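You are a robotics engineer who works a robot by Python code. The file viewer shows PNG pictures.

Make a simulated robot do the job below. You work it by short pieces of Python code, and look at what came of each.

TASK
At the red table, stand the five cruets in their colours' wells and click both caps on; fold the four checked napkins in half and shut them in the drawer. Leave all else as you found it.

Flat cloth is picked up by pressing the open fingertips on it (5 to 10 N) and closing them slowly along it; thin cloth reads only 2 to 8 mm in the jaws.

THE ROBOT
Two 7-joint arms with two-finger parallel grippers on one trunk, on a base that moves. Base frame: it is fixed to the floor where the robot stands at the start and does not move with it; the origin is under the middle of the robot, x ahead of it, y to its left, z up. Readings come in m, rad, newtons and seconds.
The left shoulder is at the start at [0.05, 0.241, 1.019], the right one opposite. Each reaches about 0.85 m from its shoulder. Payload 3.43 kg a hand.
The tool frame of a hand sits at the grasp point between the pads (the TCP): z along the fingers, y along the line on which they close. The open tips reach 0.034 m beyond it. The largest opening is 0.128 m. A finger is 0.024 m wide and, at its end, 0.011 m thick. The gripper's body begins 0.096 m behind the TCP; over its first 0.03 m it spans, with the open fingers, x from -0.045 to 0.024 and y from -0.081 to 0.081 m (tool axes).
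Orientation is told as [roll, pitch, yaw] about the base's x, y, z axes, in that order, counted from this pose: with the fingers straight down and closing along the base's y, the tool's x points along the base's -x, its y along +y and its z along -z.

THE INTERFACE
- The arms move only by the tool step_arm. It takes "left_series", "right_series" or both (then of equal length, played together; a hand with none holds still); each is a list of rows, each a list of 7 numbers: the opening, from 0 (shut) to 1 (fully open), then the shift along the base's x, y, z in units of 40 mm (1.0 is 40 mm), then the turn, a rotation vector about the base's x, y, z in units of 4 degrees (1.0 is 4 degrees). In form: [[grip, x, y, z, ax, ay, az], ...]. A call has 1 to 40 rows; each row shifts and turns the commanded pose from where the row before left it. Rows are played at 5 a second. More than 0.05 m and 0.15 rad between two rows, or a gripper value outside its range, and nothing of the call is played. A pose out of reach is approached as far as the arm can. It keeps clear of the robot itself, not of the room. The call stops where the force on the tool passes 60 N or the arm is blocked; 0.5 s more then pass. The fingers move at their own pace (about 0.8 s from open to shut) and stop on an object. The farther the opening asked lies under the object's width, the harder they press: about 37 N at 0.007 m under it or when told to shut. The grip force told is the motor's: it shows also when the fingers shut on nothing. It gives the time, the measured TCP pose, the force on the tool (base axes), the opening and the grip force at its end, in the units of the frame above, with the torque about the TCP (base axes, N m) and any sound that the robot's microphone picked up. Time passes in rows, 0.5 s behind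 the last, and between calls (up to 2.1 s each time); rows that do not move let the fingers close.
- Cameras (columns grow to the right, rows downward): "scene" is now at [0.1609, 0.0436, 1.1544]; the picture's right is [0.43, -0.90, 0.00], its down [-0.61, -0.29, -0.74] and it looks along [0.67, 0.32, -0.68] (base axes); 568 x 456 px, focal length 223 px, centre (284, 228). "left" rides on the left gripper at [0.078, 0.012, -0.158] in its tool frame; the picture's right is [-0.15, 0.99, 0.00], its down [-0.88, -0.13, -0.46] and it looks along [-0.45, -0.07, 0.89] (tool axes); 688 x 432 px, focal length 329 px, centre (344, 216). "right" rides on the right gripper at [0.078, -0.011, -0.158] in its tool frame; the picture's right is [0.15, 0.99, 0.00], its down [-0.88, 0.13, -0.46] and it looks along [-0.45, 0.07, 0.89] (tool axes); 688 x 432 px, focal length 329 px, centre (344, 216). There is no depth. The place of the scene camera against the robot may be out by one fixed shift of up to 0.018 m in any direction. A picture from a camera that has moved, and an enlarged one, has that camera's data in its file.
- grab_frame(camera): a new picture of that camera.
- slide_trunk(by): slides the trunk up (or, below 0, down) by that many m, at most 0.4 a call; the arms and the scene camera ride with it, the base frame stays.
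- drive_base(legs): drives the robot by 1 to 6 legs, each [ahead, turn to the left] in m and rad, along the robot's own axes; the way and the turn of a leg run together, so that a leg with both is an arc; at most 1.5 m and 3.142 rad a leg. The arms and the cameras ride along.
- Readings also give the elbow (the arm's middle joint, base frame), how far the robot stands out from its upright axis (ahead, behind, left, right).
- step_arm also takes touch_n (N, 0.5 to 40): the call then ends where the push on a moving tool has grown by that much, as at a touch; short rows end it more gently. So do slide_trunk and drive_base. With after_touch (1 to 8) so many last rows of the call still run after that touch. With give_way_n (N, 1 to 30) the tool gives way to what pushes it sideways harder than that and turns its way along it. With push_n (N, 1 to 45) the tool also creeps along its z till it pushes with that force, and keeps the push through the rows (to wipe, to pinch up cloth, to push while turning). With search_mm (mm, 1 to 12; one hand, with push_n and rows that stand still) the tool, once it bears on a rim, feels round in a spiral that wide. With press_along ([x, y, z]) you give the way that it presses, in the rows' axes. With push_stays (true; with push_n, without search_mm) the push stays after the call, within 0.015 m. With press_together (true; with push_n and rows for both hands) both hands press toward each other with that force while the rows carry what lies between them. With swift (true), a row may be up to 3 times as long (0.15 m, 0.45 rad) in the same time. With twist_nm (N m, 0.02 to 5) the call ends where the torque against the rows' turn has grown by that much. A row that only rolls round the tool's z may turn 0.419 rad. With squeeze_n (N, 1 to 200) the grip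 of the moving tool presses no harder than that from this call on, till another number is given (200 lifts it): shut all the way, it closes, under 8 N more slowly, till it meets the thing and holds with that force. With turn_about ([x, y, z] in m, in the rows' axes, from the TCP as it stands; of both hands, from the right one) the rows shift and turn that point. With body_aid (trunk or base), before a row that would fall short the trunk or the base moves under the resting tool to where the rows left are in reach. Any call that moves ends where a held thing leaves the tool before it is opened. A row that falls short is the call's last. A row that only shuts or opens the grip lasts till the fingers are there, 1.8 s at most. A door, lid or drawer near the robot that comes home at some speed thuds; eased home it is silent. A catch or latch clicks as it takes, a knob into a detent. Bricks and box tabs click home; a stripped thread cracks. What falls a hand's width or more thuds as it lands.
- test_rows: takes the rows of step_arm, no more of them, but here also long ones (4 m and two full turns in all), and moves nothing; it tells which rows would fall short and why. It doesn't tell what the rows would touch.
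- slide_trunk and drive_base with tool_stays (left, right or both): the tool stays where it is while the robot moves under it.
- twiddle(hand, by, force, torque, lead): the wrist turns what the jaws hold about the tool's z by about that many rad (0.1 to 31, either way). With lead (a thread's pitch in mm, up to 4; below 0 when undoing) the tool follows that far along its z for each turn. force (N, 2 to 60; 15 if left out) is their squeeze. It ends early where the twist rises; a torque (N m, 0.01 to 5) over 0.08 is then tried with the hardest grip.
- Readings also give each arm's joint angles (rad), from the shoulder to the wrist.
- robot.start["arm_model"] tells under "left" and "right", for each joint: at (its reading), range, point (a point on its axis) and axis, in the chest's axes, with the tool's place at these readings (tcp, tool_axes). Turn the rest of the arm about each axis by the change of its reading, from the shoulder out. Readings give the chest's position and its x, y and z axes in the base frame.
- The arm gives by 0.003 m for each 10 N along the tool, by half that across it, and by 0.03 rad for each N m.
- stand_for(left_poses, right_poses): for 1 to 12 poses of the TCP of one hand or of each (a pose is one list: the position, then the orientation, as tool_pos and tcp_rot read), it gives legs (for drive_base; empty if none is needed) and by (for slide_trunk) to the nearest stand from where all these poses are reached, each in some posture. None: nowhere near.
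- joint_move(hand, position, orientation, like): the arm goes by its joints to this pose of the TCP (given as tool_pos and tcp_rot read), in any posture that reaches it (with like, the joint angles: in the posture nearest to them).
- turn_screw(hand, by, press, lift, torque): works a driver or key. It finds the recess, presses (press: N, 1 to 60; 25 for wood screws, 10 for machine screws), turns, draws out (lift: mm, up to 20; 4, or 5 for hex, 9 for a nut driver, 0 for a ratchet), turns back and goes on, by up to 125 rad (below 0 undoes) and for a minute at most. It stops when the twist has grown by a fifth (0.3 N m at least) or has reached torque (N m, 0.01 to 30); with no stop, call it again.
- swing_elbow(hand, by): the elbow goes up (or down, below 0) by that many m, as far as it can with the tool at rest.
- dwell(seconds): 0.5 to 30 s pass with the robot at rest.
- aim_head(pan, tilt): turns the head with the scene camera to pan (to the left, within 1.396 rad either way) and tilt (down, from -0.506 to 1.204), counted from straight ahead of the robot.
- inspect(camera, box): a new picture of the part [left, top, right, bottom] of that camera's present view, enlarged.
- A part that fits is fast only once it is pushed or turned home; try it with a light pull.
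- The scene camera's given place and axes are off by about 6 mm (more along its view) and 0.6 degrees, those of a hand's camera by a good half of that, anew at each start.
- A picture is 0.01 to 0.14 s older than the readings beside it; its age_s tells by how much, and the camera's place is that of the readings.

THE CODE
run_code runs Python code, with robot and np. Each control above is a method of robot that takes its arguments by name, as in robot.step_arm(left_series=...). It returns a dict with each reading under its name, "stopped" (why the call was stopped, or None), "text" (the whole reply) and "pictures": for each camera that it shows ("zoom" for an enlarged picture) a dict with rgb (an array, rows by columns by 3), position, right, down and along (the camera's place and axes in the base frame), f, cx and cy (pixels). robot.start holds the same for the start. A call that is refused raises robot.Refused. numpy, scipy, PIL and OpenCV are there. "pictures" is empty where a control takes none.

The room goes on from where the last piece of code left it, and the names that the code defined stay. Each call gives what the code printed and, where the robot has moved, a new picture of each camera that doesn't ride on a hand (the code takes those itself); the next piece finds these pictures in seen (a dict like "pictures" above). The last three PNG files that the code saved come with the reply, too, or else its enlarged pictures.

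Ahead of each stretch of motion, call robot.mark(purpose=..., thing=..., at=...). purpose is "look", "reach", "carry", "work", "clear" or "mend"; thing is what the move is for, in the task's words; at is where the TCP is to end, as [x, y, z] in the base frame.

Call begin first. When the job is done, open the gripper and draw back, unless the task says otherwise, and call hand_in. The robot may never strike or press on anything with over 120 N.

Request:
begin()

```text
The code runs in /workdir/runs/start0.
time: 0.0
left_tool_pos: [0.4618, 0.3965, 0.9061]
left_tcp_rot: [0.0, 0.0, 0.0]
left_contact_force: [0.0, 0.0, 0.0]
left_moment: [0.0, 0.0, 0.0]
left_opening: 0.1279
left_grasp_force: 0.1
left_joint angles: [-0.609, 2.211, 0.585, 1.585, 2.086, -1.449, 0.351]
left_elbow: [0.175, 0.483, 1.169]
right_tool_pos: [0.3716, 0.0202, 0.9396]
right_tcp_rot: [0.0, 0.002, 0.0]
right_contact_force: [0.0, 0.0, 0.0]
right_moment: [0.0, 0.0, 0.0]
right_opening: 0.1279
right_grasp_force: 0.0
right_joint angles: [1.833, 0.157, -1.358, 1.651, -1.285, 1.796, -1.588]
right_elbow: [0.348, -0.271, 1.103]
trunk travel left (down, up): [-0.19, 0.211]
robot x, y, heading: [0.0022, -0.0009, 0.0]
stands out: [0.51, 0.28, 0.55, 0.33]
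chest position: [-0.0, 0.0, 1.0191]
chest axes: [[1.0, 0.0, 0.0], [0.0, 1.0, 0.0], [0.0, 0.0, 1.0]]
head pan, tilt: [0.447, 0.742]
at 0 s; pictures: scene
```

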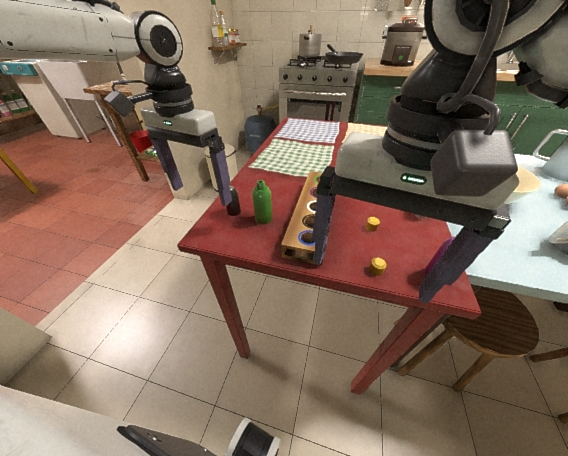

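```python
from PIL import Image
import json
def save(p,name,scale=1):
    im=Image.fromarray(np.asarray(p['rgb']).astype(np.uint8))
    if scale!=1: im=im.resize((int(im.width*scale),int(im.height*scale)),Image.LANCZOS)
    im.save(name)
print(robot.start.keys())
print(robot.start['arm_model'])
for c in ['left','right']:
    r=robot.grab_frame(camera=c)
    p=r['pictures'][c]
    print(c,{k:v for k,v in p.items() if k!='rgb'})
    save(p,c+'.png',1.5)
r=robot.grab_frame(camera='scene'); p=r['pictures']['scene']; print({k:v for k,v in p.items() if k!='rgb'})
save(p,'scene.png',2)
```

```text
dict_keys(['stopped', 'text', 'time', 'left_tool_pos', 'left_tcp_rot', 'left_contact_force', 'left_moment', 'left_opening', 'left_grasp_force', 'left_joint angles', 'left_elbow', 'right_tool_pos', 'right_tcp_rot', 'right_contact_force', 'right_moment', 'right_opening', 'right_grasp_force', 'right_joint angles', 'right_elbow', 'trunk travel left (down, up)', 'robot x, y, heading', 'stands out', 'chest position', 'chest axes', 'head pan, tilt', 'pictures', 'arm_model'])
{'left': {'at': [-0.60964, 2.21186, 0.58486, 1.58458, 2.08549, -1.44827, 0.35064], 'range': [[-1.15192, 2.96706], [-0.40143, 2.56563], [-2.56563, 2.56563], [0.03491, 2.51327], [-2.86234, 2.86234], [-2.00713, 2.00713], [-3.00197, 3.00197]], 'point': [[0.05, 0.1768, 0.0], [0.05, 0.2412, 0.0], [0.0818, 0.3157, 0.0456], [0.1749, 0.483, 0.1497], [0.2715, 0.4662, 0.1478], [0.4616, 0.3966, 0.123], [0.4617, 0.3966, 0.068]], 'axis': [[0.0, -1.0, 0.0], [0.8198, 0.0, -0.5726], [-0.3424, -0.8015, -0.4902], [0.07, 0.4986, -0.864], [-0.9321, 0.3412, 0.1214], [-0.3438, -0.9391, -0.0001], [-0.0008, 0.0002, 1.0]], 'slides': [False, False, False, False, False, False, False], 'tcp': [0.4618, 0.3965, -0.113], 'tool_axes': [[-1.0, 0.0003, -0.0008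], [0.0003, 1.0, -0.0002], [0.0008, -0.0002, -1.0]]}, 'right': {'at': [1.83312, 0.15778, -1.35822, 1.65038, -1.28386, 1.79577, -1.58773], 'range': [[-1.15192, 2.96706], [-0.40143, 2.56563], [-2.56563, 2.56563], [0.03491, 2.51327], [-2.86234, 2.86234], [-2.00713, 2.00713], [-3.00197, 3.00197]], 'point': [[0.05, -0.1767, 0.0], [0.05, -0.2411, 0.0], [0.1387, -0.2558, 0.0238], [0.3475, -0.2705, 0.0843], [0.3684, -0.1786, 0.1111], [0.3719, 0.0203, 0.1565], [0.3719, 0.0203, 0.1015]], 'axis': [[0.0, -1.0, 0.0], [0.2593, 0.0, -0.9658], [0.9538, -0.1571, 0.2561], [-0.2855, -0.2084, 0.9354], [0.0174, 0.9748, 0.2225], [-0.9998, 0.0176, 0.0013], [-0.0013, -0.0006, -1.0]], 'slides': [False, False, False, False, False, False, False], 'tcp': [0.3716, 0.0202, -0.0795], 'tool_axes': [[-1.0, 0.0006, 0.0013], [0.0006, 1.0, -0.0006], [-0.0013, -0.0006, -1.0]]}}
left {'position': array([0.3839, 0.4085, 1.065 ]), 'right': array([ 1.471e-01,  9.891e-01, -5.000e-04]), 'down': array([ 0.88  , -0.1307,  0.4567]), 'along': array([ 0.4516, -0.0676, -0.8896]), 'f': 328.6, 'cx': 344.0, 'cy': 216.0, 'age_s': 0.031}
right {'position': array([0.2943, 0.0088, 1.0982]), 'right': array([-1.454e-01,  9.894e-01, -7.000e-04]), 'down': array([0.8812, 0.1299, 0.4545]), 'along': array([ 0.4498,  0.0655, -0.8908]), 'f': 328.6, 'cx': 344.0, 'cy': 216.0, 'age_s': 0.021}
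{'position': array([0.1609, 0.0436, 1.1544]), 'right': array([ 0.4318, -0.902 ,  0.    ]), 'down': array([-0.6089, -0.2915, -0.7377]), 'along': array([ 0.6654,  0.3185, -0.6751]), 'f': 223.2, 'cx': 284.0, 'cy': 228.0, 'age_s': 0.032}
at 0 s; pictures: left.png, right.png, scene.png
```

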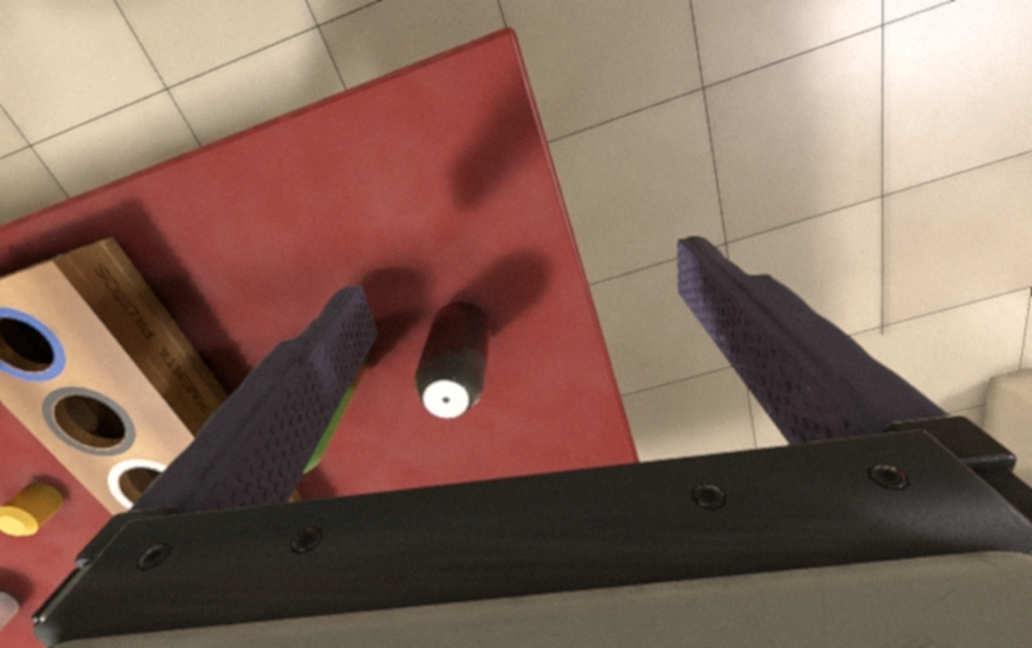

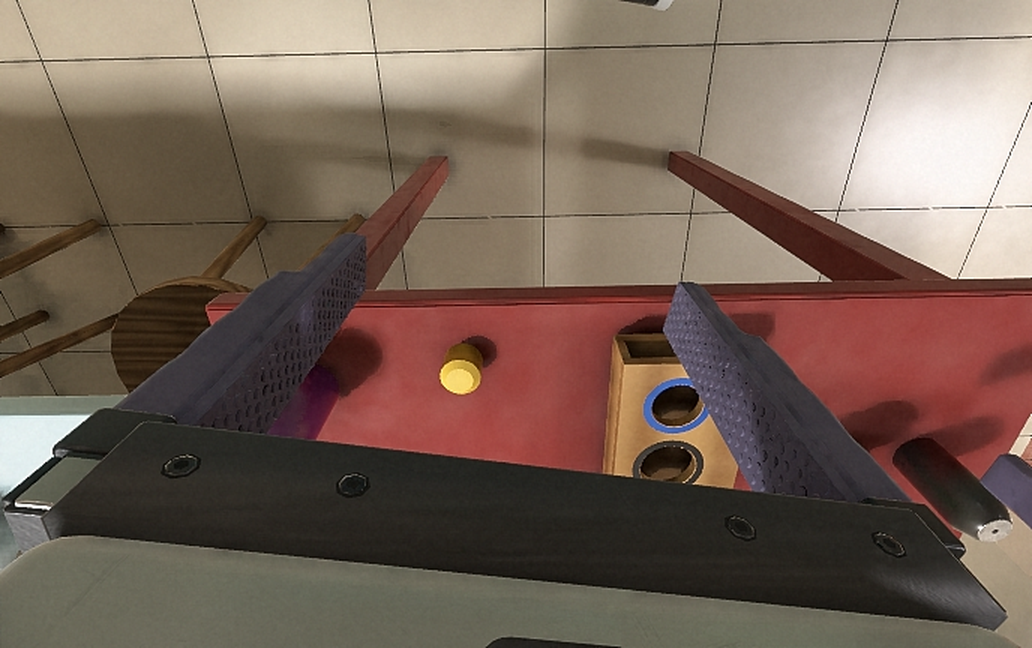

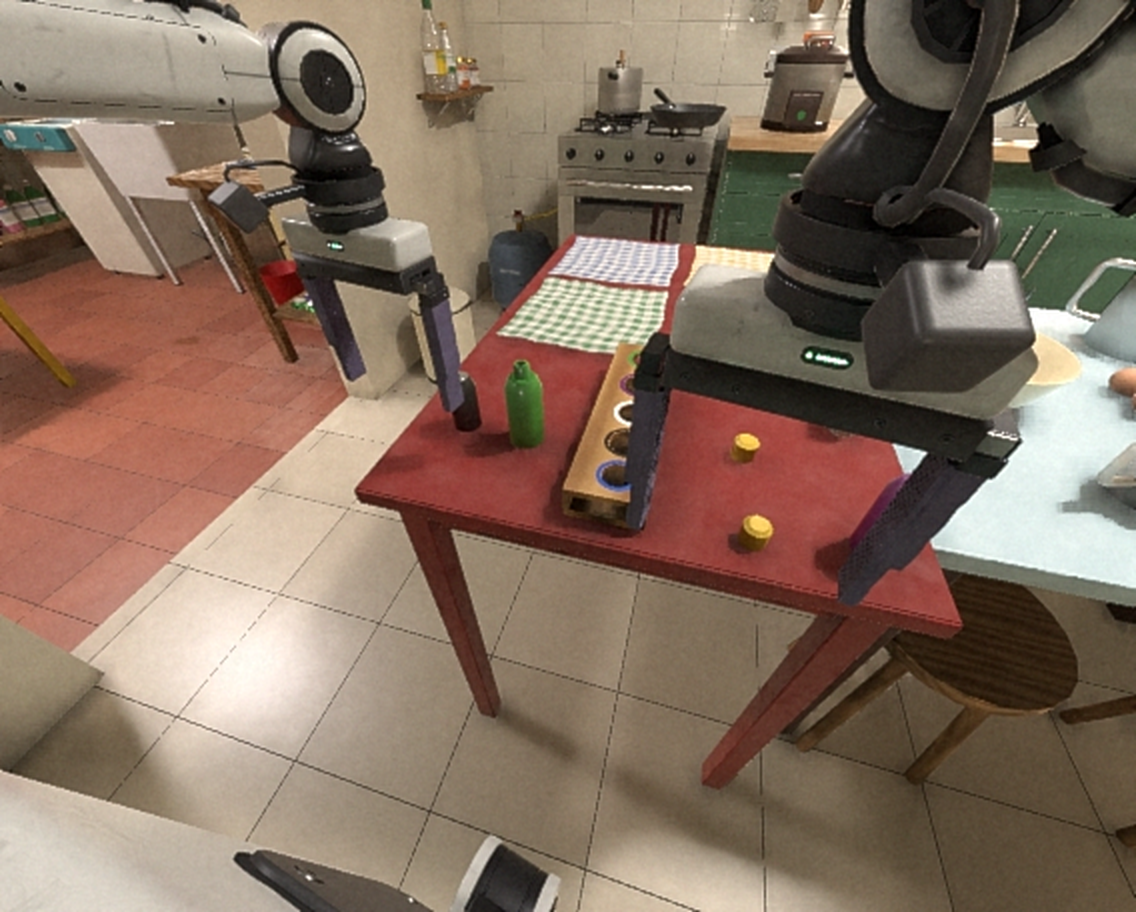

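```python
def ray(p,u,v):
    d=np.array(p['along'])+np.array(p['right'])*(u-p['cx'])/p['f']+np.array(p['down'])*(v-p['cy'])/p['f']
    return np.array(p['position']),d/np.linalg.norm(d)
def onz(p,u,v,z):
    o,d=ray(p,u,v); return o+d*(z-o[2])/d[2]
def proj(p,X):
    d=np.array(X)-np.array(p['position']); z=d@p['along']
    return np.array([p['cx']+p['f']*(d@p['right'])/z,p['cy']+p['f']*(d@p['down'])/z])
def tri(*obs):
    A=np.zeros((3,3));b=np.zeros(3);R=[]
    for p,u,v in obs:
        o,d=ray(p,u,v);M=np.eye(3)-np.outer(d,d);A+=M;b+=M@o;R.append((o,M))
    X=np.linalg.solve(A,b)
    return X.round(4),[round(float(np.linalg.norm(M@(X-o))),4) for o,M in R]
def grab(c): return robot.grab_frame(camera=c)['pictures'][c]
def zoom(c,box,name=None):
    r=robot.inspect(camera=c,box=list(box)); p=r['pictures']['zoom']
    if name: save(p,name)
    return p
S0=grab('scene');L0=grab('left');R0=grab('right')
print(tri((S0,358/2,490/2),(L0,511/1.5,29/1.5)))
print('cap',tri((S0,757/2,525/2),(R0,460/1.5,377/1.5)))
print('blue well',tri((S0,616/2,475/2),(R0,677/1.5,405/1.5),(L0,22/1.5,345/1.5)))
print('corner r',tri((S0,961/2,625/2),(R0,207/1.5,308/1.5)))
Z1=zoom('scene',(210,150,350,280),'z1.png'); print({k:v for k,v in Z1.items() if k!='rgb'},Z1['rgb'].shape)
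Z2=zoom('scene',(230,100,400,200),'z2.png')
Z3=zoom('scene',(340,180,490,330),'z3.png')
```

```text
(array([0.3678, 0.4072, 0.7869]), [0.0026, 0.0026])
cap (array([ 0.478 , -0.002 ,  0.8226]), [0.0, 0.0])
blue well (array([0.4683, 0.1372, 0.8409]), [0.0022, 0.0017, 0.0035])
corner r (array([ 0.4611, -0.1727,  0.8031]), [0.0006, 0.0006])
{'position': array([0.1609, 0.0436, 1.1544]), 'right': array([ 0.4318, -0.902 ,  0.    ]), 'down': array([-0.6089, -0.2915, -0.7377]), 'along': array([ 0.6654,  0.3185, -0.6751]), 'f': 783.0, 'cx': 298.0, 'cy': 273.6, 'age_s': 0.032} (456, 568, 3)
at 0 s; pictures: z1.png, z2.png, z3.png
```

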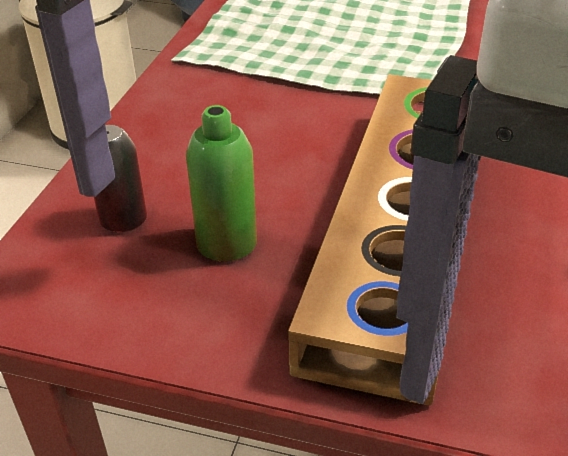

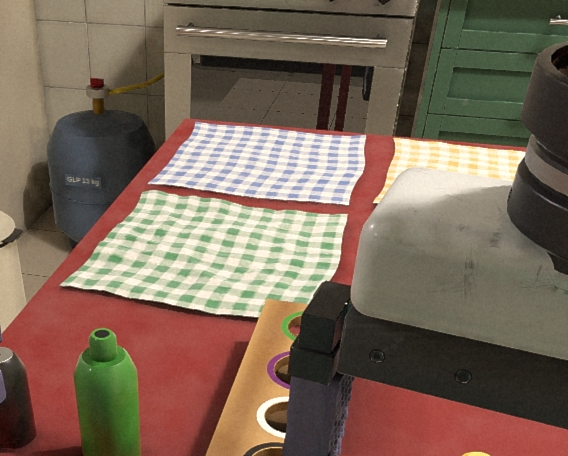

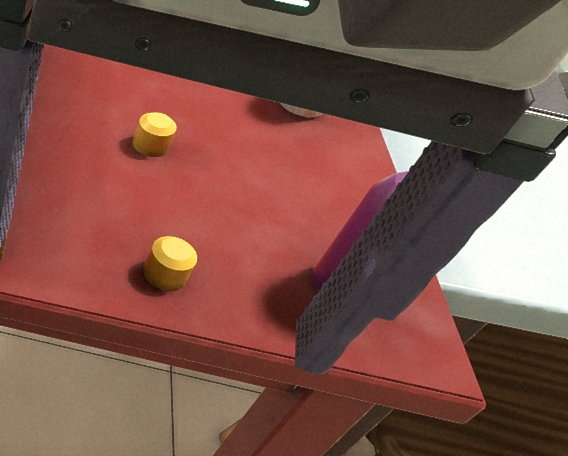

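```python
from scipy.spatial.transform import Rotation as Rot, Slerp
RD=np.diag([-1.,1,-1])
ST=dict(robot.start)
def upd(r):
    for k,v in r.items():
        if k not in('pictures',): ST[k]=v
    return r
def rpy2R(e): return Rot.from_euler('xyz',e)
def pos(h): return np.array(ST[h+'_tool_pos'],float)
def rot(h): return rpy2R(ST[h+'_tcp_rot'])
def axes(h): return rot(h).as_matrix()@RD
GR={'left':1.0,'right':1.0}
def toR(e): return e if isinstance(e,Rot) else rpy2R(e)
def plan(h,wps,v=0.04,w=0.12,blend=0.04,ease=True,start=None,n=None):
    """wps: list of (pos, rot or None, grip or None). returns dense poses per row"""
    p0,r0,g0=start if start else (pos(h),rot(h),GR[h])
    P=[np.array(p0,float)];R=[r0];G=[g0]
    for wp in wps:
        P.append(np.array(wp[0],float) if wp[0] is not None else P[-1])
        R.append(toR(wp[1]) if len(wp)>1 and wp[1] is not None else R[-1])
        G.append(wp[2] if len(wp)>2 and wp[2] is not None else G[-1])
    P=np.array(P);m=len(P)-1
    sl=Slerp(np.arange(m+1),Rot.concatenate(R))
    s=np.linspace(0,m,400*m+1)
    pp=np.stack([np.interp(s,np.arange(m+1),P[:,k]) for k in range(3)],1)
    for i in range(1,m):
        la=np.linalg.norm(P[i]-P[i-1]);lb=np.linalg.norm(P[i+1]-P[i])
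        if la<1e-4 or lb<1e-4: continue
        d=min(blend,la*0.45,lb*0.45)
        if d<=0: continue
        a=d/la;b=d/lb
        A=P[i]+(P[i-1]-P[i])*a;B=P[i]+(P[i+1]-P[i])*b
        idx=np.where((s>=i-a)&(s<=i+b))[0]
        t=np.where(s[idx]<i,0.5*(s[idx]-(i-a))/a,0.5+0.5*(s[idx]-i)/b)[:,None]
        pp[idx]=(1-t)**2*A+2*t*(1-t)*P[i]+t*t*B
    rr=sl(s)
    dc=np.maximum(np.linalg.norm(np.diff(pp,axis=0),axis=1)/v,(rr[1:]*rr[:-1].inv()).magnitude()/w)+1e-9
    c=np.concatenate([[0],np.cumsum(dc)]);T=c[-1]
    if n is None: n=max(1,int(np.ceil(T+(1.5 if ease and T>1.2 else 0))))
    wt=np.ones(n)
    if ease and n>=4: wt[0]=0.5;wt[-1]=0.35;wt[-2]=0.75
    elif ease and n==3: wt[0]=0.8;wt[-1]=0.6
    cc=np.cumsum(wt)/wt.sum()*T
    ss=np.clip(np.interp(cc,c,s),0,m)
    pq=np.stack([np.interp(ss,s,pp[:,k]) for k in range(3)],1);rq=sl(ss);gq=np.interp(ss,np.arange(m+1),G)
    rows=[];pl,rl=P[0],R[0]
    for i in range(n):
        rows.append([float(gq[i])]+list((pq[i]-pl)/0.04)+list((rq[i]*rl.inv()).as_rotvec()/np.radians(4)))
        pl,rl=pq[i],rq[i]
    return [[float(x) for x in r] for r in rows]
def show(r,h=None):
    for k in ([h] if h else ['left','right']):
        print(k,'pos',ST[k+'_tool_pos'],'rot',ST[k+'_tcp_rot'],'F',ST[k+'_contact_force'],'M',ST[k+'_moment'],'open',ST[k+'_opening'],'gf',ST[k+'_grasp_force'])
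    if r.get('stopped'): print('STOPPED:',r['stopped'])
    known=('time','left_','right_','trunk travel','robot x','stands out','chest ','head pan')
    for l in r['text'].split('\n'):
        if l.strip() and not l.startswith(known): print('  >',l[:400])
def run(left=None,right=None,quiet=False,**kw):
    a={}
    if left and right:
        n=max(len(left),len(right))
        left=left+[[left[-1][0]]+[0]*6]*(n-len(left));right=right+[[right[-1][0]]+[0]*6]*(n-len(right))
    if left: a['left_series']=left
    if right: a['right_series']=right
    r=upd(robot.step_arm(**a,**kw))
    if left: GR['left']=left[-1][0]
    if right: GR['right']=right[-1][0]
    if not quiet: show(r,None if (left and right) else ('left' if left else 'right'))
    return r
def go(h,wps,v=0.04,w=0.12,blend=0.04,**kw):
    return run(**{h:plan(h,wps,v,w,blend)},**kw)
def test(h,wps,**kw):
    r=robot.test_rows(**{h+'_series':plan(h,wps,**kw)}); print(r['text']); return r
wp=[((0.372,0.02,0.99),None),((0.42,-0.20,1.03),(0,0,0.16))]
test('right',wp)
robot.mark(purpose='look',thing='cruets and rack on the red table',at=[0.42,-0.20,1.03])
r=go('right',wp)
print(r['pictures'].keys())
S1=grab('scene');R1=grab('right');save(R1,'right.png',1.5);save(S1,'scene.png',2)
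```

```text
every row is in reach
right pos [0.4198, -0.2003, 1.0301] rot [0.002, 0.0, 0.161] F [0.1, 0.0, -1.2] M [-0.04, 0.2, -0.06] open 0.1279 gf 0.1
  > right joints allow a turn about the tool's z of: [5.76, -0.698]
dict_keys([])
at 2 s; pictures: scene, right.png, scene.png
```

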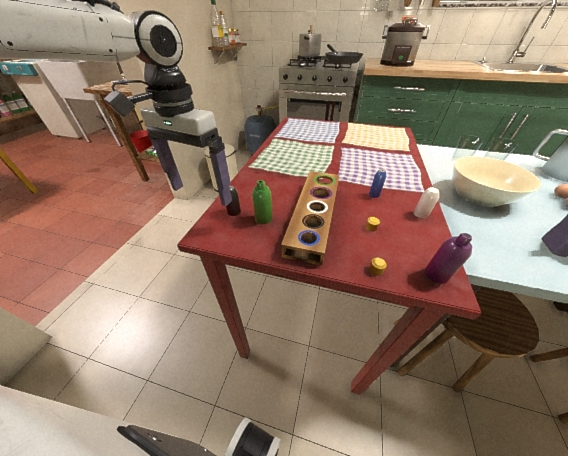

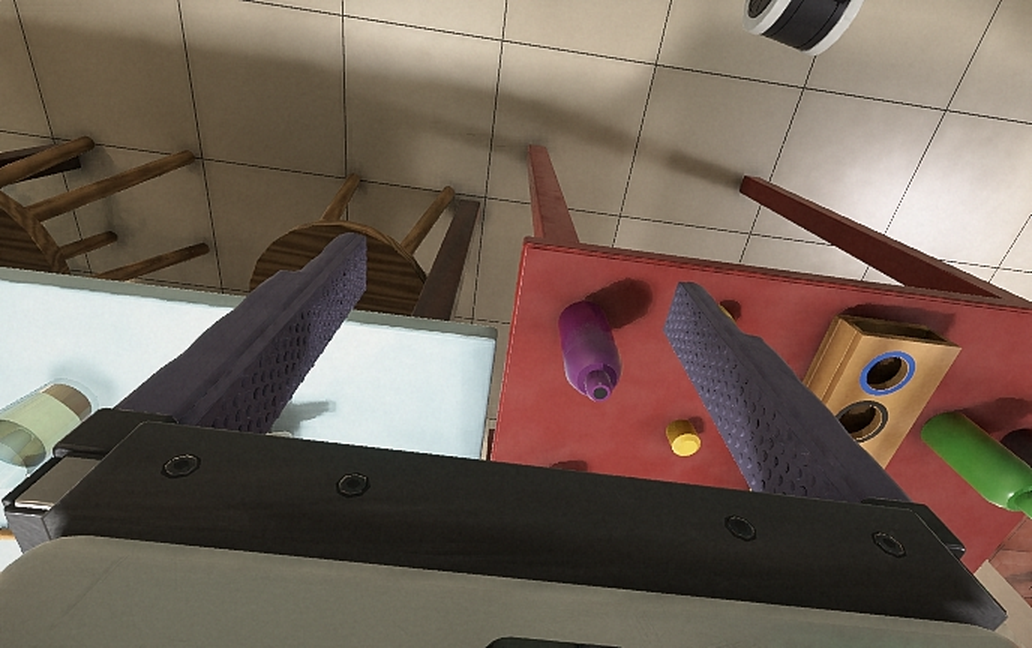

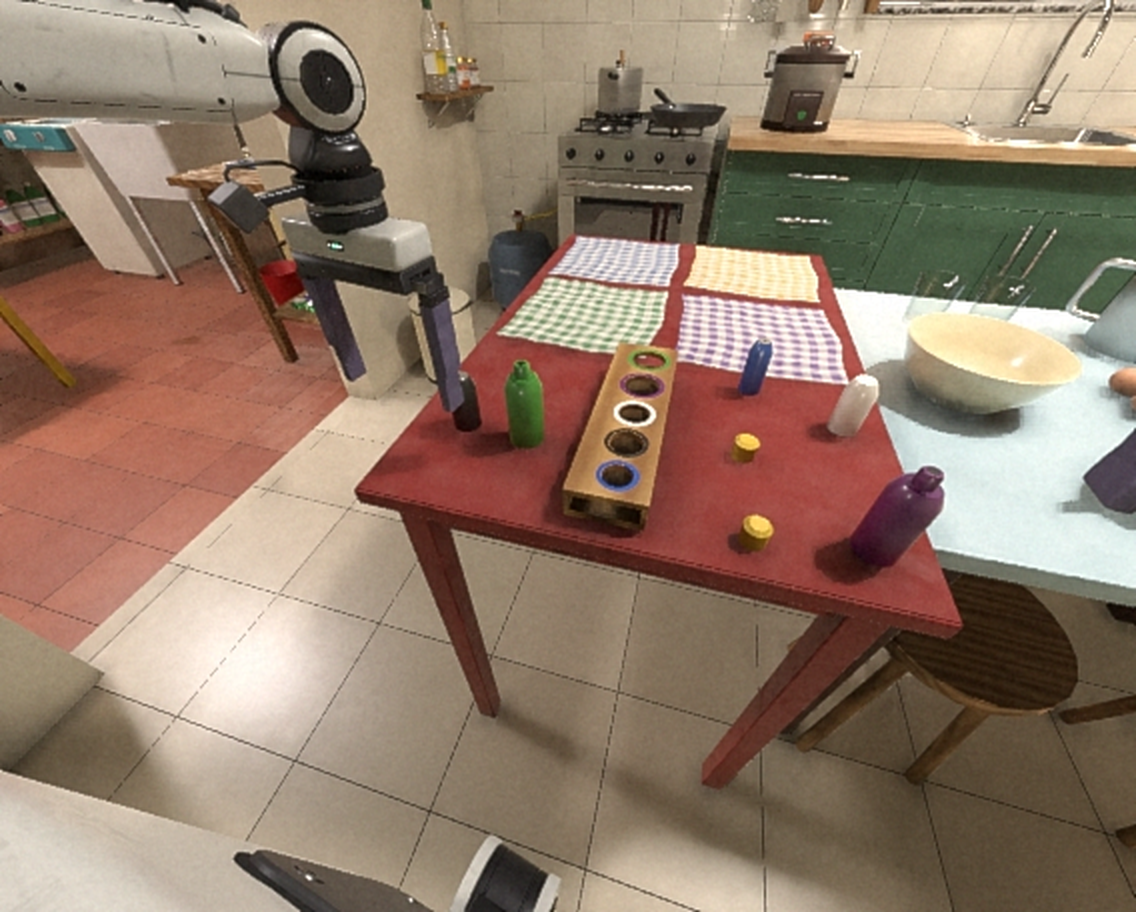

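```python
Za=zoom('scene',(270,165,360,265),'z1.png')
Zb=zoom('scene',(355,160,485,290),'z2.png')
Zc=zoom('scene',(230,100,440,200),'z3.png')
for Z,n in((Za,'z1.png'),(Zb,'z2.png'),(Zc,'z3.png')): save(Z,n,2)
```

```text
at 2 s; pictures: z1.png, z2.png, z3.png
```

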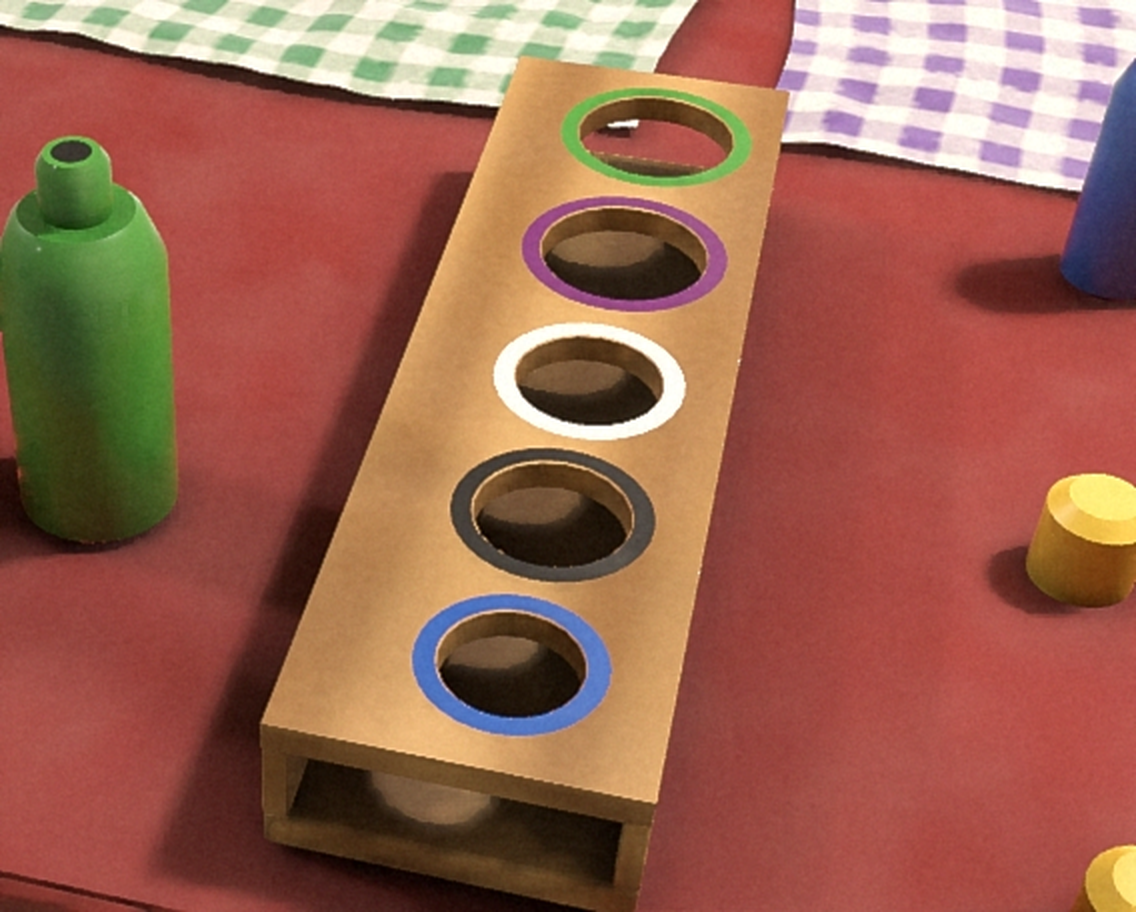

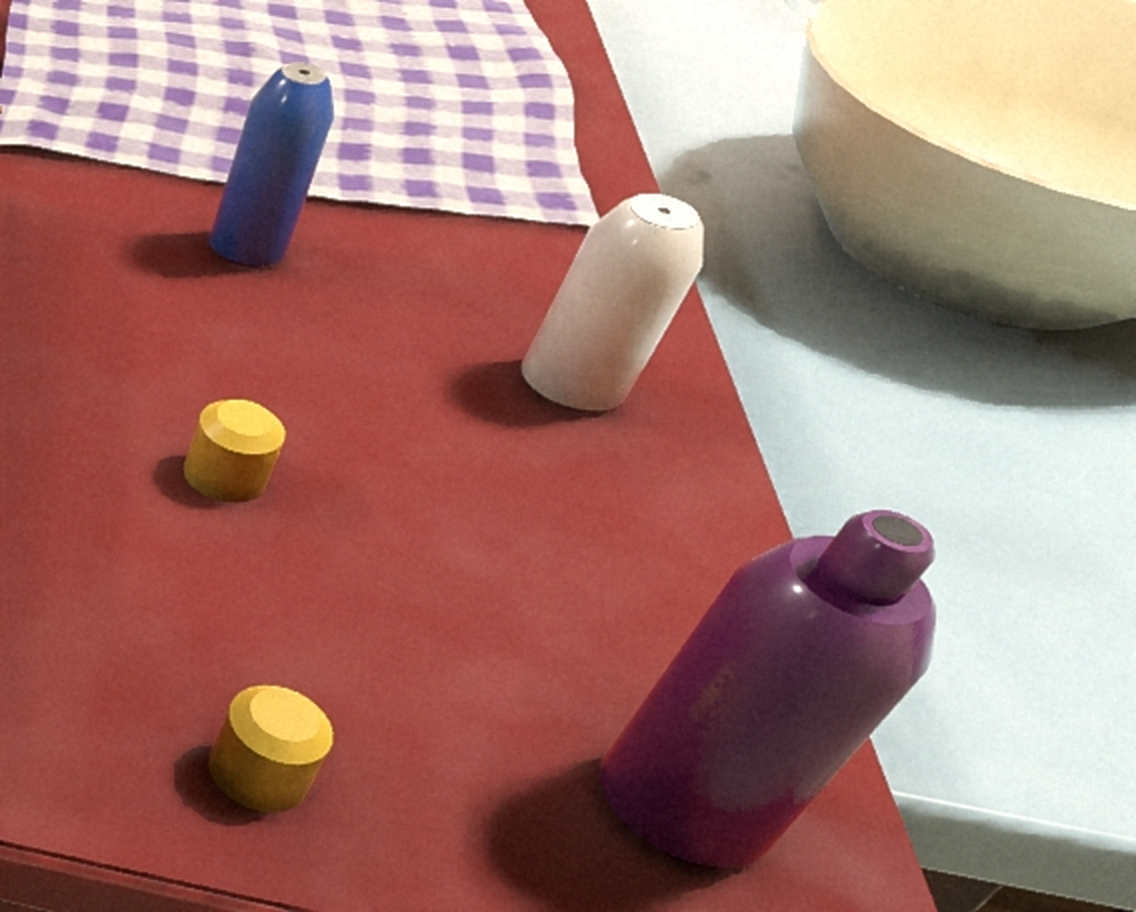

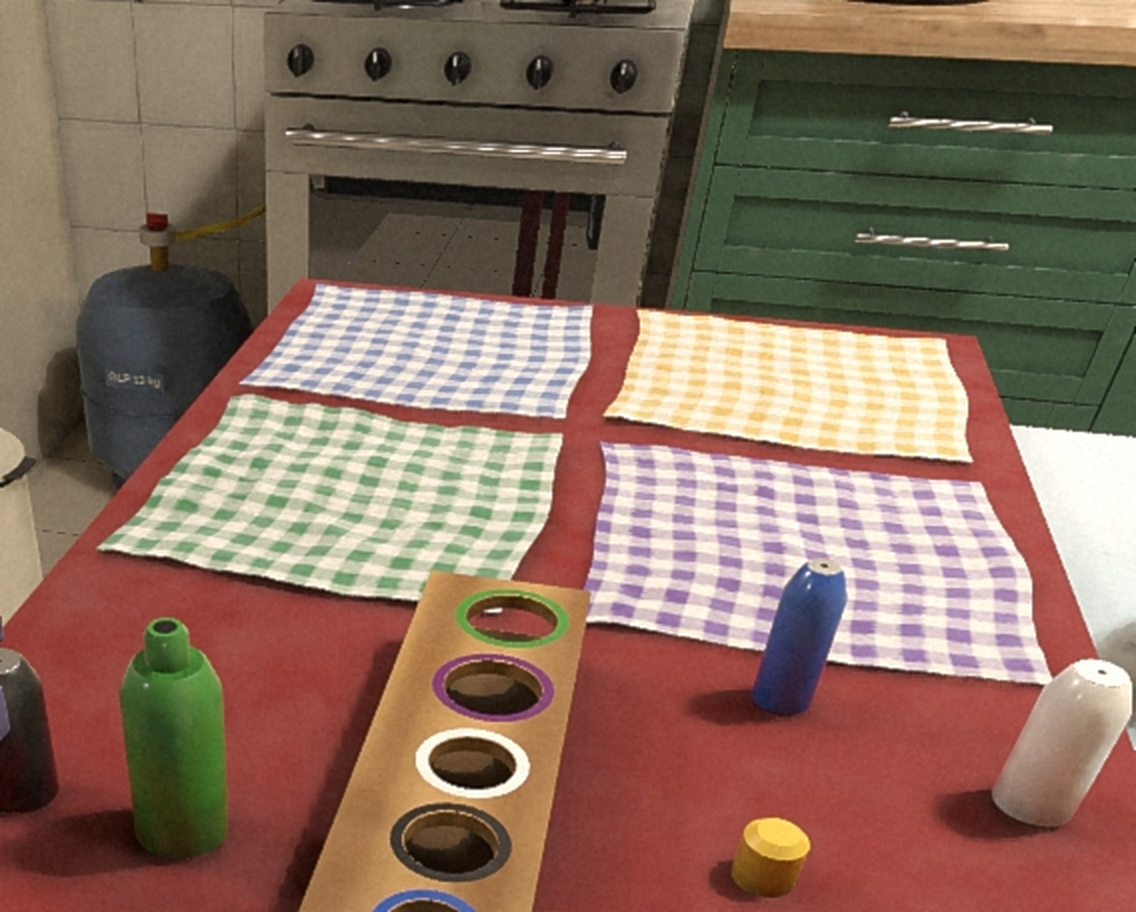

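```python
Rz1=zoom('right',(340,170,480,310)); save(Rz1,'z1.png',1.5)
Rz2=zoom('right',(510,190,688,350)); save(Rz2,'z2.png',1.5)
Lz1=zoom('left',(0,150,190,380)); save(Lz1,'z3.png',1.5)
print(Rz1['rgb'].shape,Rz1['f'],Rz2['f'],Lz1['f'])
for nm,(u,v) in dict(blue=(511,665),black=(553,514),white=(590,381),purple=(624,254),green=(657,137)).items():
    print(nm,onz(Za,u/2,v/2,0.84).round(4))
for nm,(u,v) in dict(a=(261,722),b=(657,803),c=(790,92),d=(521,57)).items():
    print(nm,onz(Za,u/2,v/2,0.84).round(4))
for nm,(u,v) in dict(blue=(250,243),white=(575,378),purple=(685,800),cap1=(257,775),cap2=(227,472)).items():
    print(nm,onz(Zb,u/2,v/2,0.80).round(4))
for nm,(u,v) in dict(tl=(302,280),tr=(978,338),g1=(100,548),g2=(232,396),g3=(563,434),b1=(243,383),b2=(317,285),b3=(592,306),b4=(566,416),y1=(607,416),y2=(638,310),y3=(945,340),y4=(970,460),p1=(603,444),p2=(980,483),p3=(1050,680),green=(180,825),black=(22,790)).items():
    print(nm,onz(Zc,u/2,v/2,0.80).round(3))
print('wheel',onz(R1,800/1.5,50/1.5,0.05),onz(S1,255,420,0.1))
print('legs',onz(S1,490/2,712/2,0),onz(S1,714/2,780/2,0))
```

```text
(432, 688, 3) 1014.0 887.3 617.2
blue [0.4657 0.1349 0.84  ]
black [0.5172 0.1439 0.84  ]
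white [0.5704 0.1533 0.84  ]
purple [0.6295 0.1641 0.84  ]
green [0.6935 0.1753 0.84  ]
a [0.4268 0.1765 0.84  ]
b [0.4413 0.0938 0.84  ]
c [0.7371 0.1466 0.84  ]
d [0.722  0.2294 0.84  ]
blue [0.7454 0.0409 0.8   ]
white [ 0.7072 -0.0785  0.8   ]
purple [ 0.5186 -0.11    0.8   ]
cap1 [ 0.4767 -0.003   0.8   ]
cap2 [0.6015 0.0259 0.8   ]
tl [1.271 0.565 0.8  ]
tr [ 1.375 -0.021  0.8  ]
g1 [0.732 0.449 0.8  ]
g2 [0.987 0.49  0.8  ]
g3 [1.026 0.24  0.8  ]
b1 [1.014 0.495 0.8  ]
b2 [1.263 0.546 0.8  ]
b3 [1.316 0.297 0.8  ]
b4 [1.06  0.247 0.8  ]
y1 [1.073 0.219 0.8  ]
y2 [1.323 0.257 0.8  ]
y3 [1.358 0.003 0.8  ]
y4 [ 1.105 -0.03   0.8  ]
p1 [1.021 0.209 0.8  ]
p2 [ 1.068 -0.038  0.8  ]
p3 [ 0.824 -0.084  0.8  ]
green [0.52  0.272 0.8  ]
black [0.511 0.352 0.8  ]
wheel [0.13475035 0.31277836 0.05      ] [0.22981292 0.19246858 0.1       ]
legs [0.41405857 0.36831233 0.        ] [ 0.50872629 -0.13573949  0.        ]
at 2 s; pictures: z1.png, z2.png, z3.png
```

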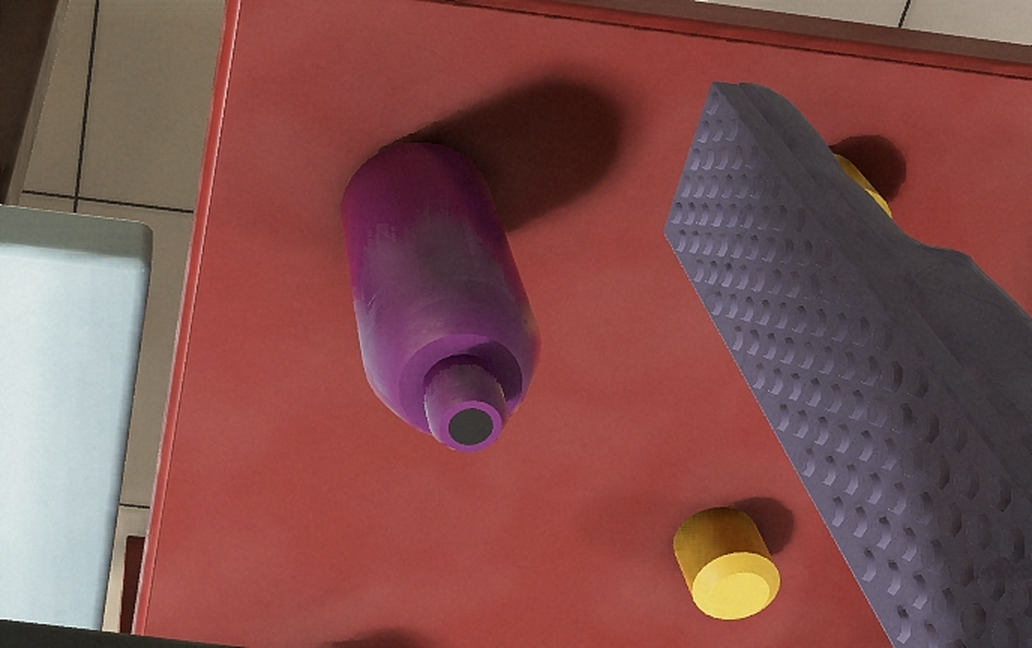

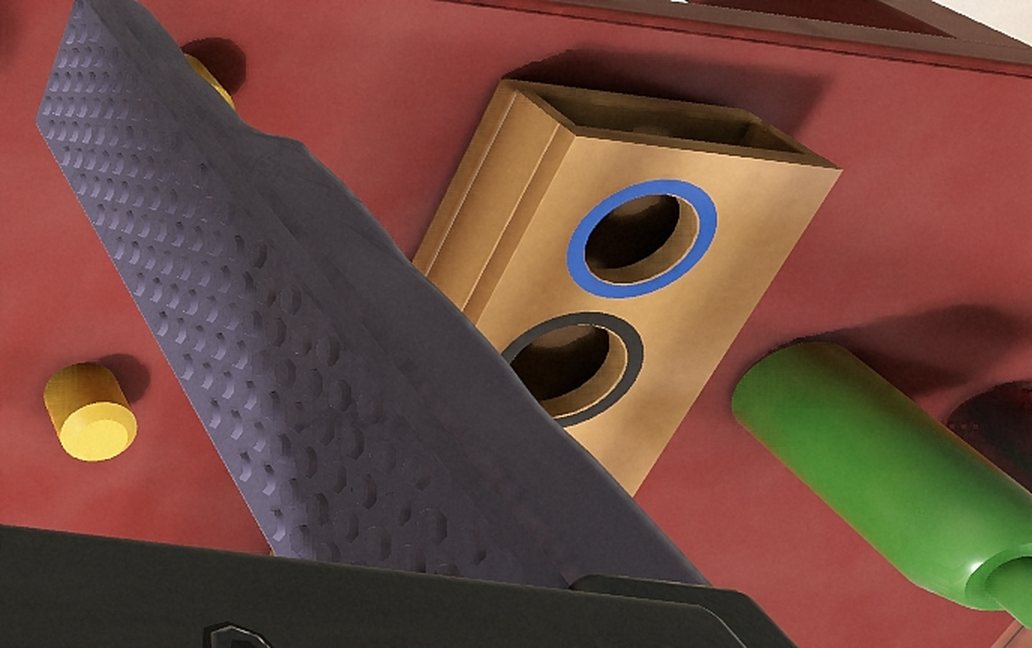

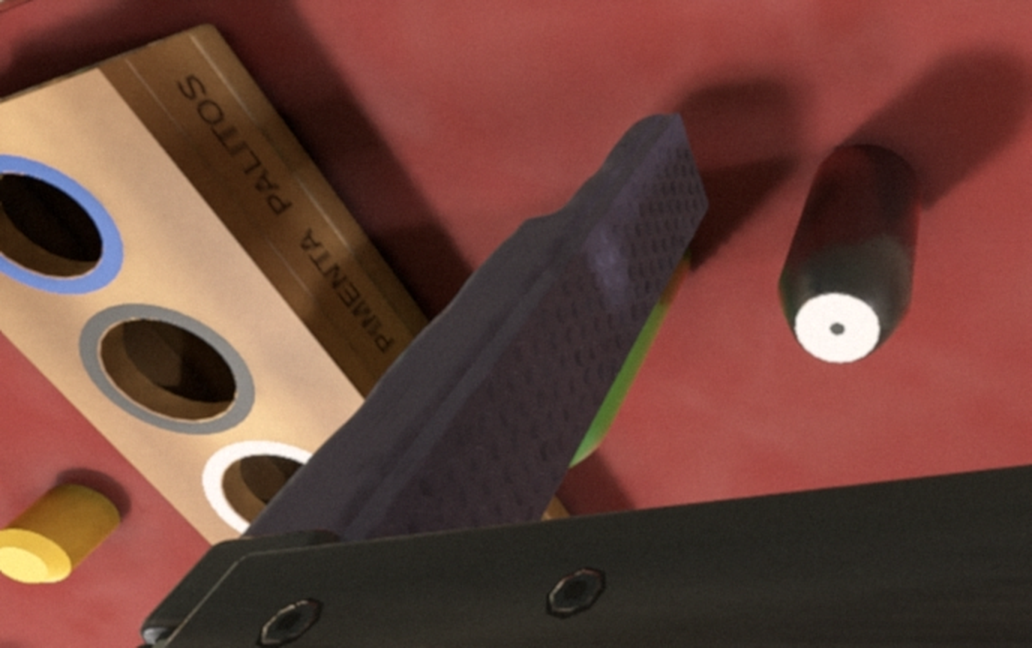

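```python
import cv2
from scipy.optimize import least_squares
from scipy.ndimage import map_coordinates, gaussian_filter
def projN(p,X):
    d=np.atleast_2d(X)-np.array(p['position']); z=d@p['along']
    return np.stack([p['cx']+p['f']*(d@p['right'])/z,p['cy']+p['f']*(d@p['down'])/z],1)
def samp(p,X,sig=0.7):
    key='_s%g'%sig
    if key not in p: p[key]=gaussian_filter(np.asarray(p['rgb'],float),(sig,sig,0))
    uv=projN(p,X)-0.5
    return np.stack([map_coordinates(p[key][...,k],[uv[:,1],uv[:,0]],order=1,cval=np.nan) for k in range(3)],1)
def circ(p,uv,z,r,win=0.002,it=3,arc=None,fixr=False):
    c=onz(p,uv[0],uv[1],z)
    for k in range(it):
        w=win if k==0 else min(win,0.0012)
        A=np.linspace(0,2*np.pi,72,endpoint=False) if arc is None else np.linspace(arc[0],arc[1],50)
        pts=[]
        rs=np.linspace(r-w,r+w,41)
        for a in A:
            e=np.array([np.cos(a),np.sin(a),0]);s=samp(p,c+rs[:,None]*e)
            if np.isnan(s).any(): continue
            g=np.linalg.norm(s[4:]-s[:-4],axis=1);i=g.argmax()
            if i in(0,len(g)-1): continue
            lo,hi=max(0,i-5),min(len(g),i+6);gg=np.maximum(g[lo:hi]-0.6*g[i],0)
            pts.append((c+e*(gg@rs[2:-2][lo:hi])/gg.sum())[:2])
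        pts=np.array(pts)
        f=least_squares(lambda q:np.linalg.norm(pts-q[:2],axis=1)-(r if fixr else q[2]),[c[0],c[1],r],loss='cauchy',f_scale=0.0002)
        c=np.array([f.x[0],f.x[1],z]);r=r if fixr else f.x[2]
    res=np.abs(f.fun)
    p.setdefault('_draw',[]).append((c,r))
    return dict(uv=proj(p,c),c=c,r=r,n=int((res<0.0003).sum()),med=float(np.median(res)))
def draw(p,name,scale=1.5,extra=()):
    im=cv2.resize(np.asarray(p['rgb']).astype(np.uint8),None,fx=scale,fy=scale,interpolation=cv2.INTER_CUBIC)
    A=np.linspace(0,2*np.pi,40)
    for c,r in list(p.get('_draw',[]))+list(extra):
        uv=projN(p,np.array(c)+r*np.stack([np.cos(A),np.sin(A),0*A],1))*scale-0.5
        for q in uv: cv2.circle(im,tuple(int(round(x)) for x in q),1,(0,255,255),-1)
    Image.fromarray(im).save(name)
OBS=[]
def ob(p,cam,name,uv,stand=0,sig=0.0004): OBS.append(dict(p=p,cam=cam,name=name,uv=np.array(uv,float),stand=stand,sig=sig))
def obc(p,cam,name,uv,z,r,stand=0,**kw):
    o=circ(p,uv,z,r,**kw); print(cam,name,o['c'].round(4),'r %.4f'%o['r'],o['n'],'%.5f'%o['med']); ob(p,cam,name,o['uv'],stand); return o
h=lambda u,v,s:(u/s,v/s)
for nm,(u,v),r in [('Wblue',(511,665),.0225),('Wblack',(553,514),.025),('Wwhite',(590,381),.025),('Wpurple',(624,254),.029),('Wgreen',(657,137),.029)]:
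    obc(Za,'scene',nm,h(u,v,2),0.84,r,win=0.0025)
obc(Za,'scene','Tgreen',h(71,151,2),0.92,0.004)
obc(Za,'scene','cap2',h(1103,497,2),0.823,0.009)
obc(Zb,'scene','cap2',h(242,418,2),0.823,0.009)
obc(Zb,'scene','cap1',h(281,714,2),0.823,0.009)
obc(Zb,'scene','Tpurple',h(897,529,2),0.92,0.0045)
obc(Zb,'scene','Twhite',h(665,211,2),0.88,0.011)
obc(Zb,'scene','Tblue',h(303,72,2),0.88,0.009)
obc(Rz1,'right','Tpurple',h(471,426,1.5),0.92,0.0045)
obc(Rz1,'right','cap2',h(737,595,1.5),0.823,0.009)
obc(Rz2,'right','Wblue',h(642,238,1.5),0.84,0.0225)
obc(Rz2,'right','Wblack',h(568,370,1.5),0.84,0.025)
obc(R0,'right','Wblue',h(677,405,1.5),0.84,0.0225)
obc(R0,'right','Wblack',h(668,466,1.5),0.84,0.025)
obc(R0,'right','cap1',h(460,379,1.5),0.823,0.009)
obc(R0,'right','Tblack',h(994,530,1.5),0.88,0.011)
obc(Lz1,'left','Tblack',h(837,328,1.5),0.88,0.011)
obc(Lz1,'left','Wblack',h(167,368,1.5),0.84,0.025)
obc(Lz1,'left','Wblue',h(37,224,1.5),0.84,0.0225)
obc(Lz1,'left','cap2',h(22,564,1.5),0.823,0.009)
draw(Za,'z1.png');draw(R0,'z2.png');draw(Lz1,'z3.png')
```

```text
scene Wblue [0.4664 0.135  0.84  ] r 0.0217 72 0.00007
scene Wblack [0.5176 0.1442 0.84  ] r 0.0242 71 0.00010
scene Wwhite [0.5709 0.1537 0.84  ] r 0.0245 62 0.00011
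scene Wpurple [0.6304 0.1644 0.84  ] r 0.0283 61 0.00014
scene Wgreen [0.6942 0.1758 0.84  ] r 0.0283 58 0.00018
scene Tgreen [0.4962 0.2564 0.92  ] r 0.0046 69 0.00007
scene cap2 [0.6028 0.026  0.823 ] r 0.0091 41 0.00014
scene cap2 [0.6028 0.026  0.823 ] r 0.0091 40 0.00021
scene cap1 [ 0.4805 -0.0037  0.823 ] r 0.0093 41 0.00019
scene Tpurple [ 0.496  -0.1007  0.92  ] r 0.0056 38 0.00023
scene Twhite [ 0.6895 -0.0747  0.88  ] r 0.0100 39 0.00021
scene Tblue [0.7343 0.0415 0.88  ] r 0.0080 31 0.00030
right Tpurple [ 0.5084 -0.1137  0.92  ] r 0.0048 72 0.00003
right cap2 [0.6015 0.0299 0.823 ] r 0.0093 45 0.00015
right Wblue [0.4662 0.1416 0.84  ] r 0.0220 69 0.00007
right Wblack [0.5175 0.1501 0.84  ] r 0.0244 53 0.00009
right Wblue [0.4686 0.1393 0.84  ] r 0.0218 41 0.00020
right Wblack [0.52   0.1479 0.84  ] r 0.0244 41 0.00019
right cap1 [ 0.4806 -0.0018  0.823 ] r 0.0091 35 0.00014
right Tblack [0.5058 0.3458 0.88  ] r 0.0100 33 0.00032
left Tblack [0.5117 0.357  0.88  ] r 0.0103 72 0.00005
left Wblack [0.5253 0.1406 0.84  ] r 0.0250 71 0.00006
left Wblue [0.4726 0.1314 0.84  ] r 0.0225 44 0.00006
left cap2 [0.612  0.0174 0.823 ] r 0.0094 33 0.00017
at 2 s; pictures: z1.png, z2.png, z3.png
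```

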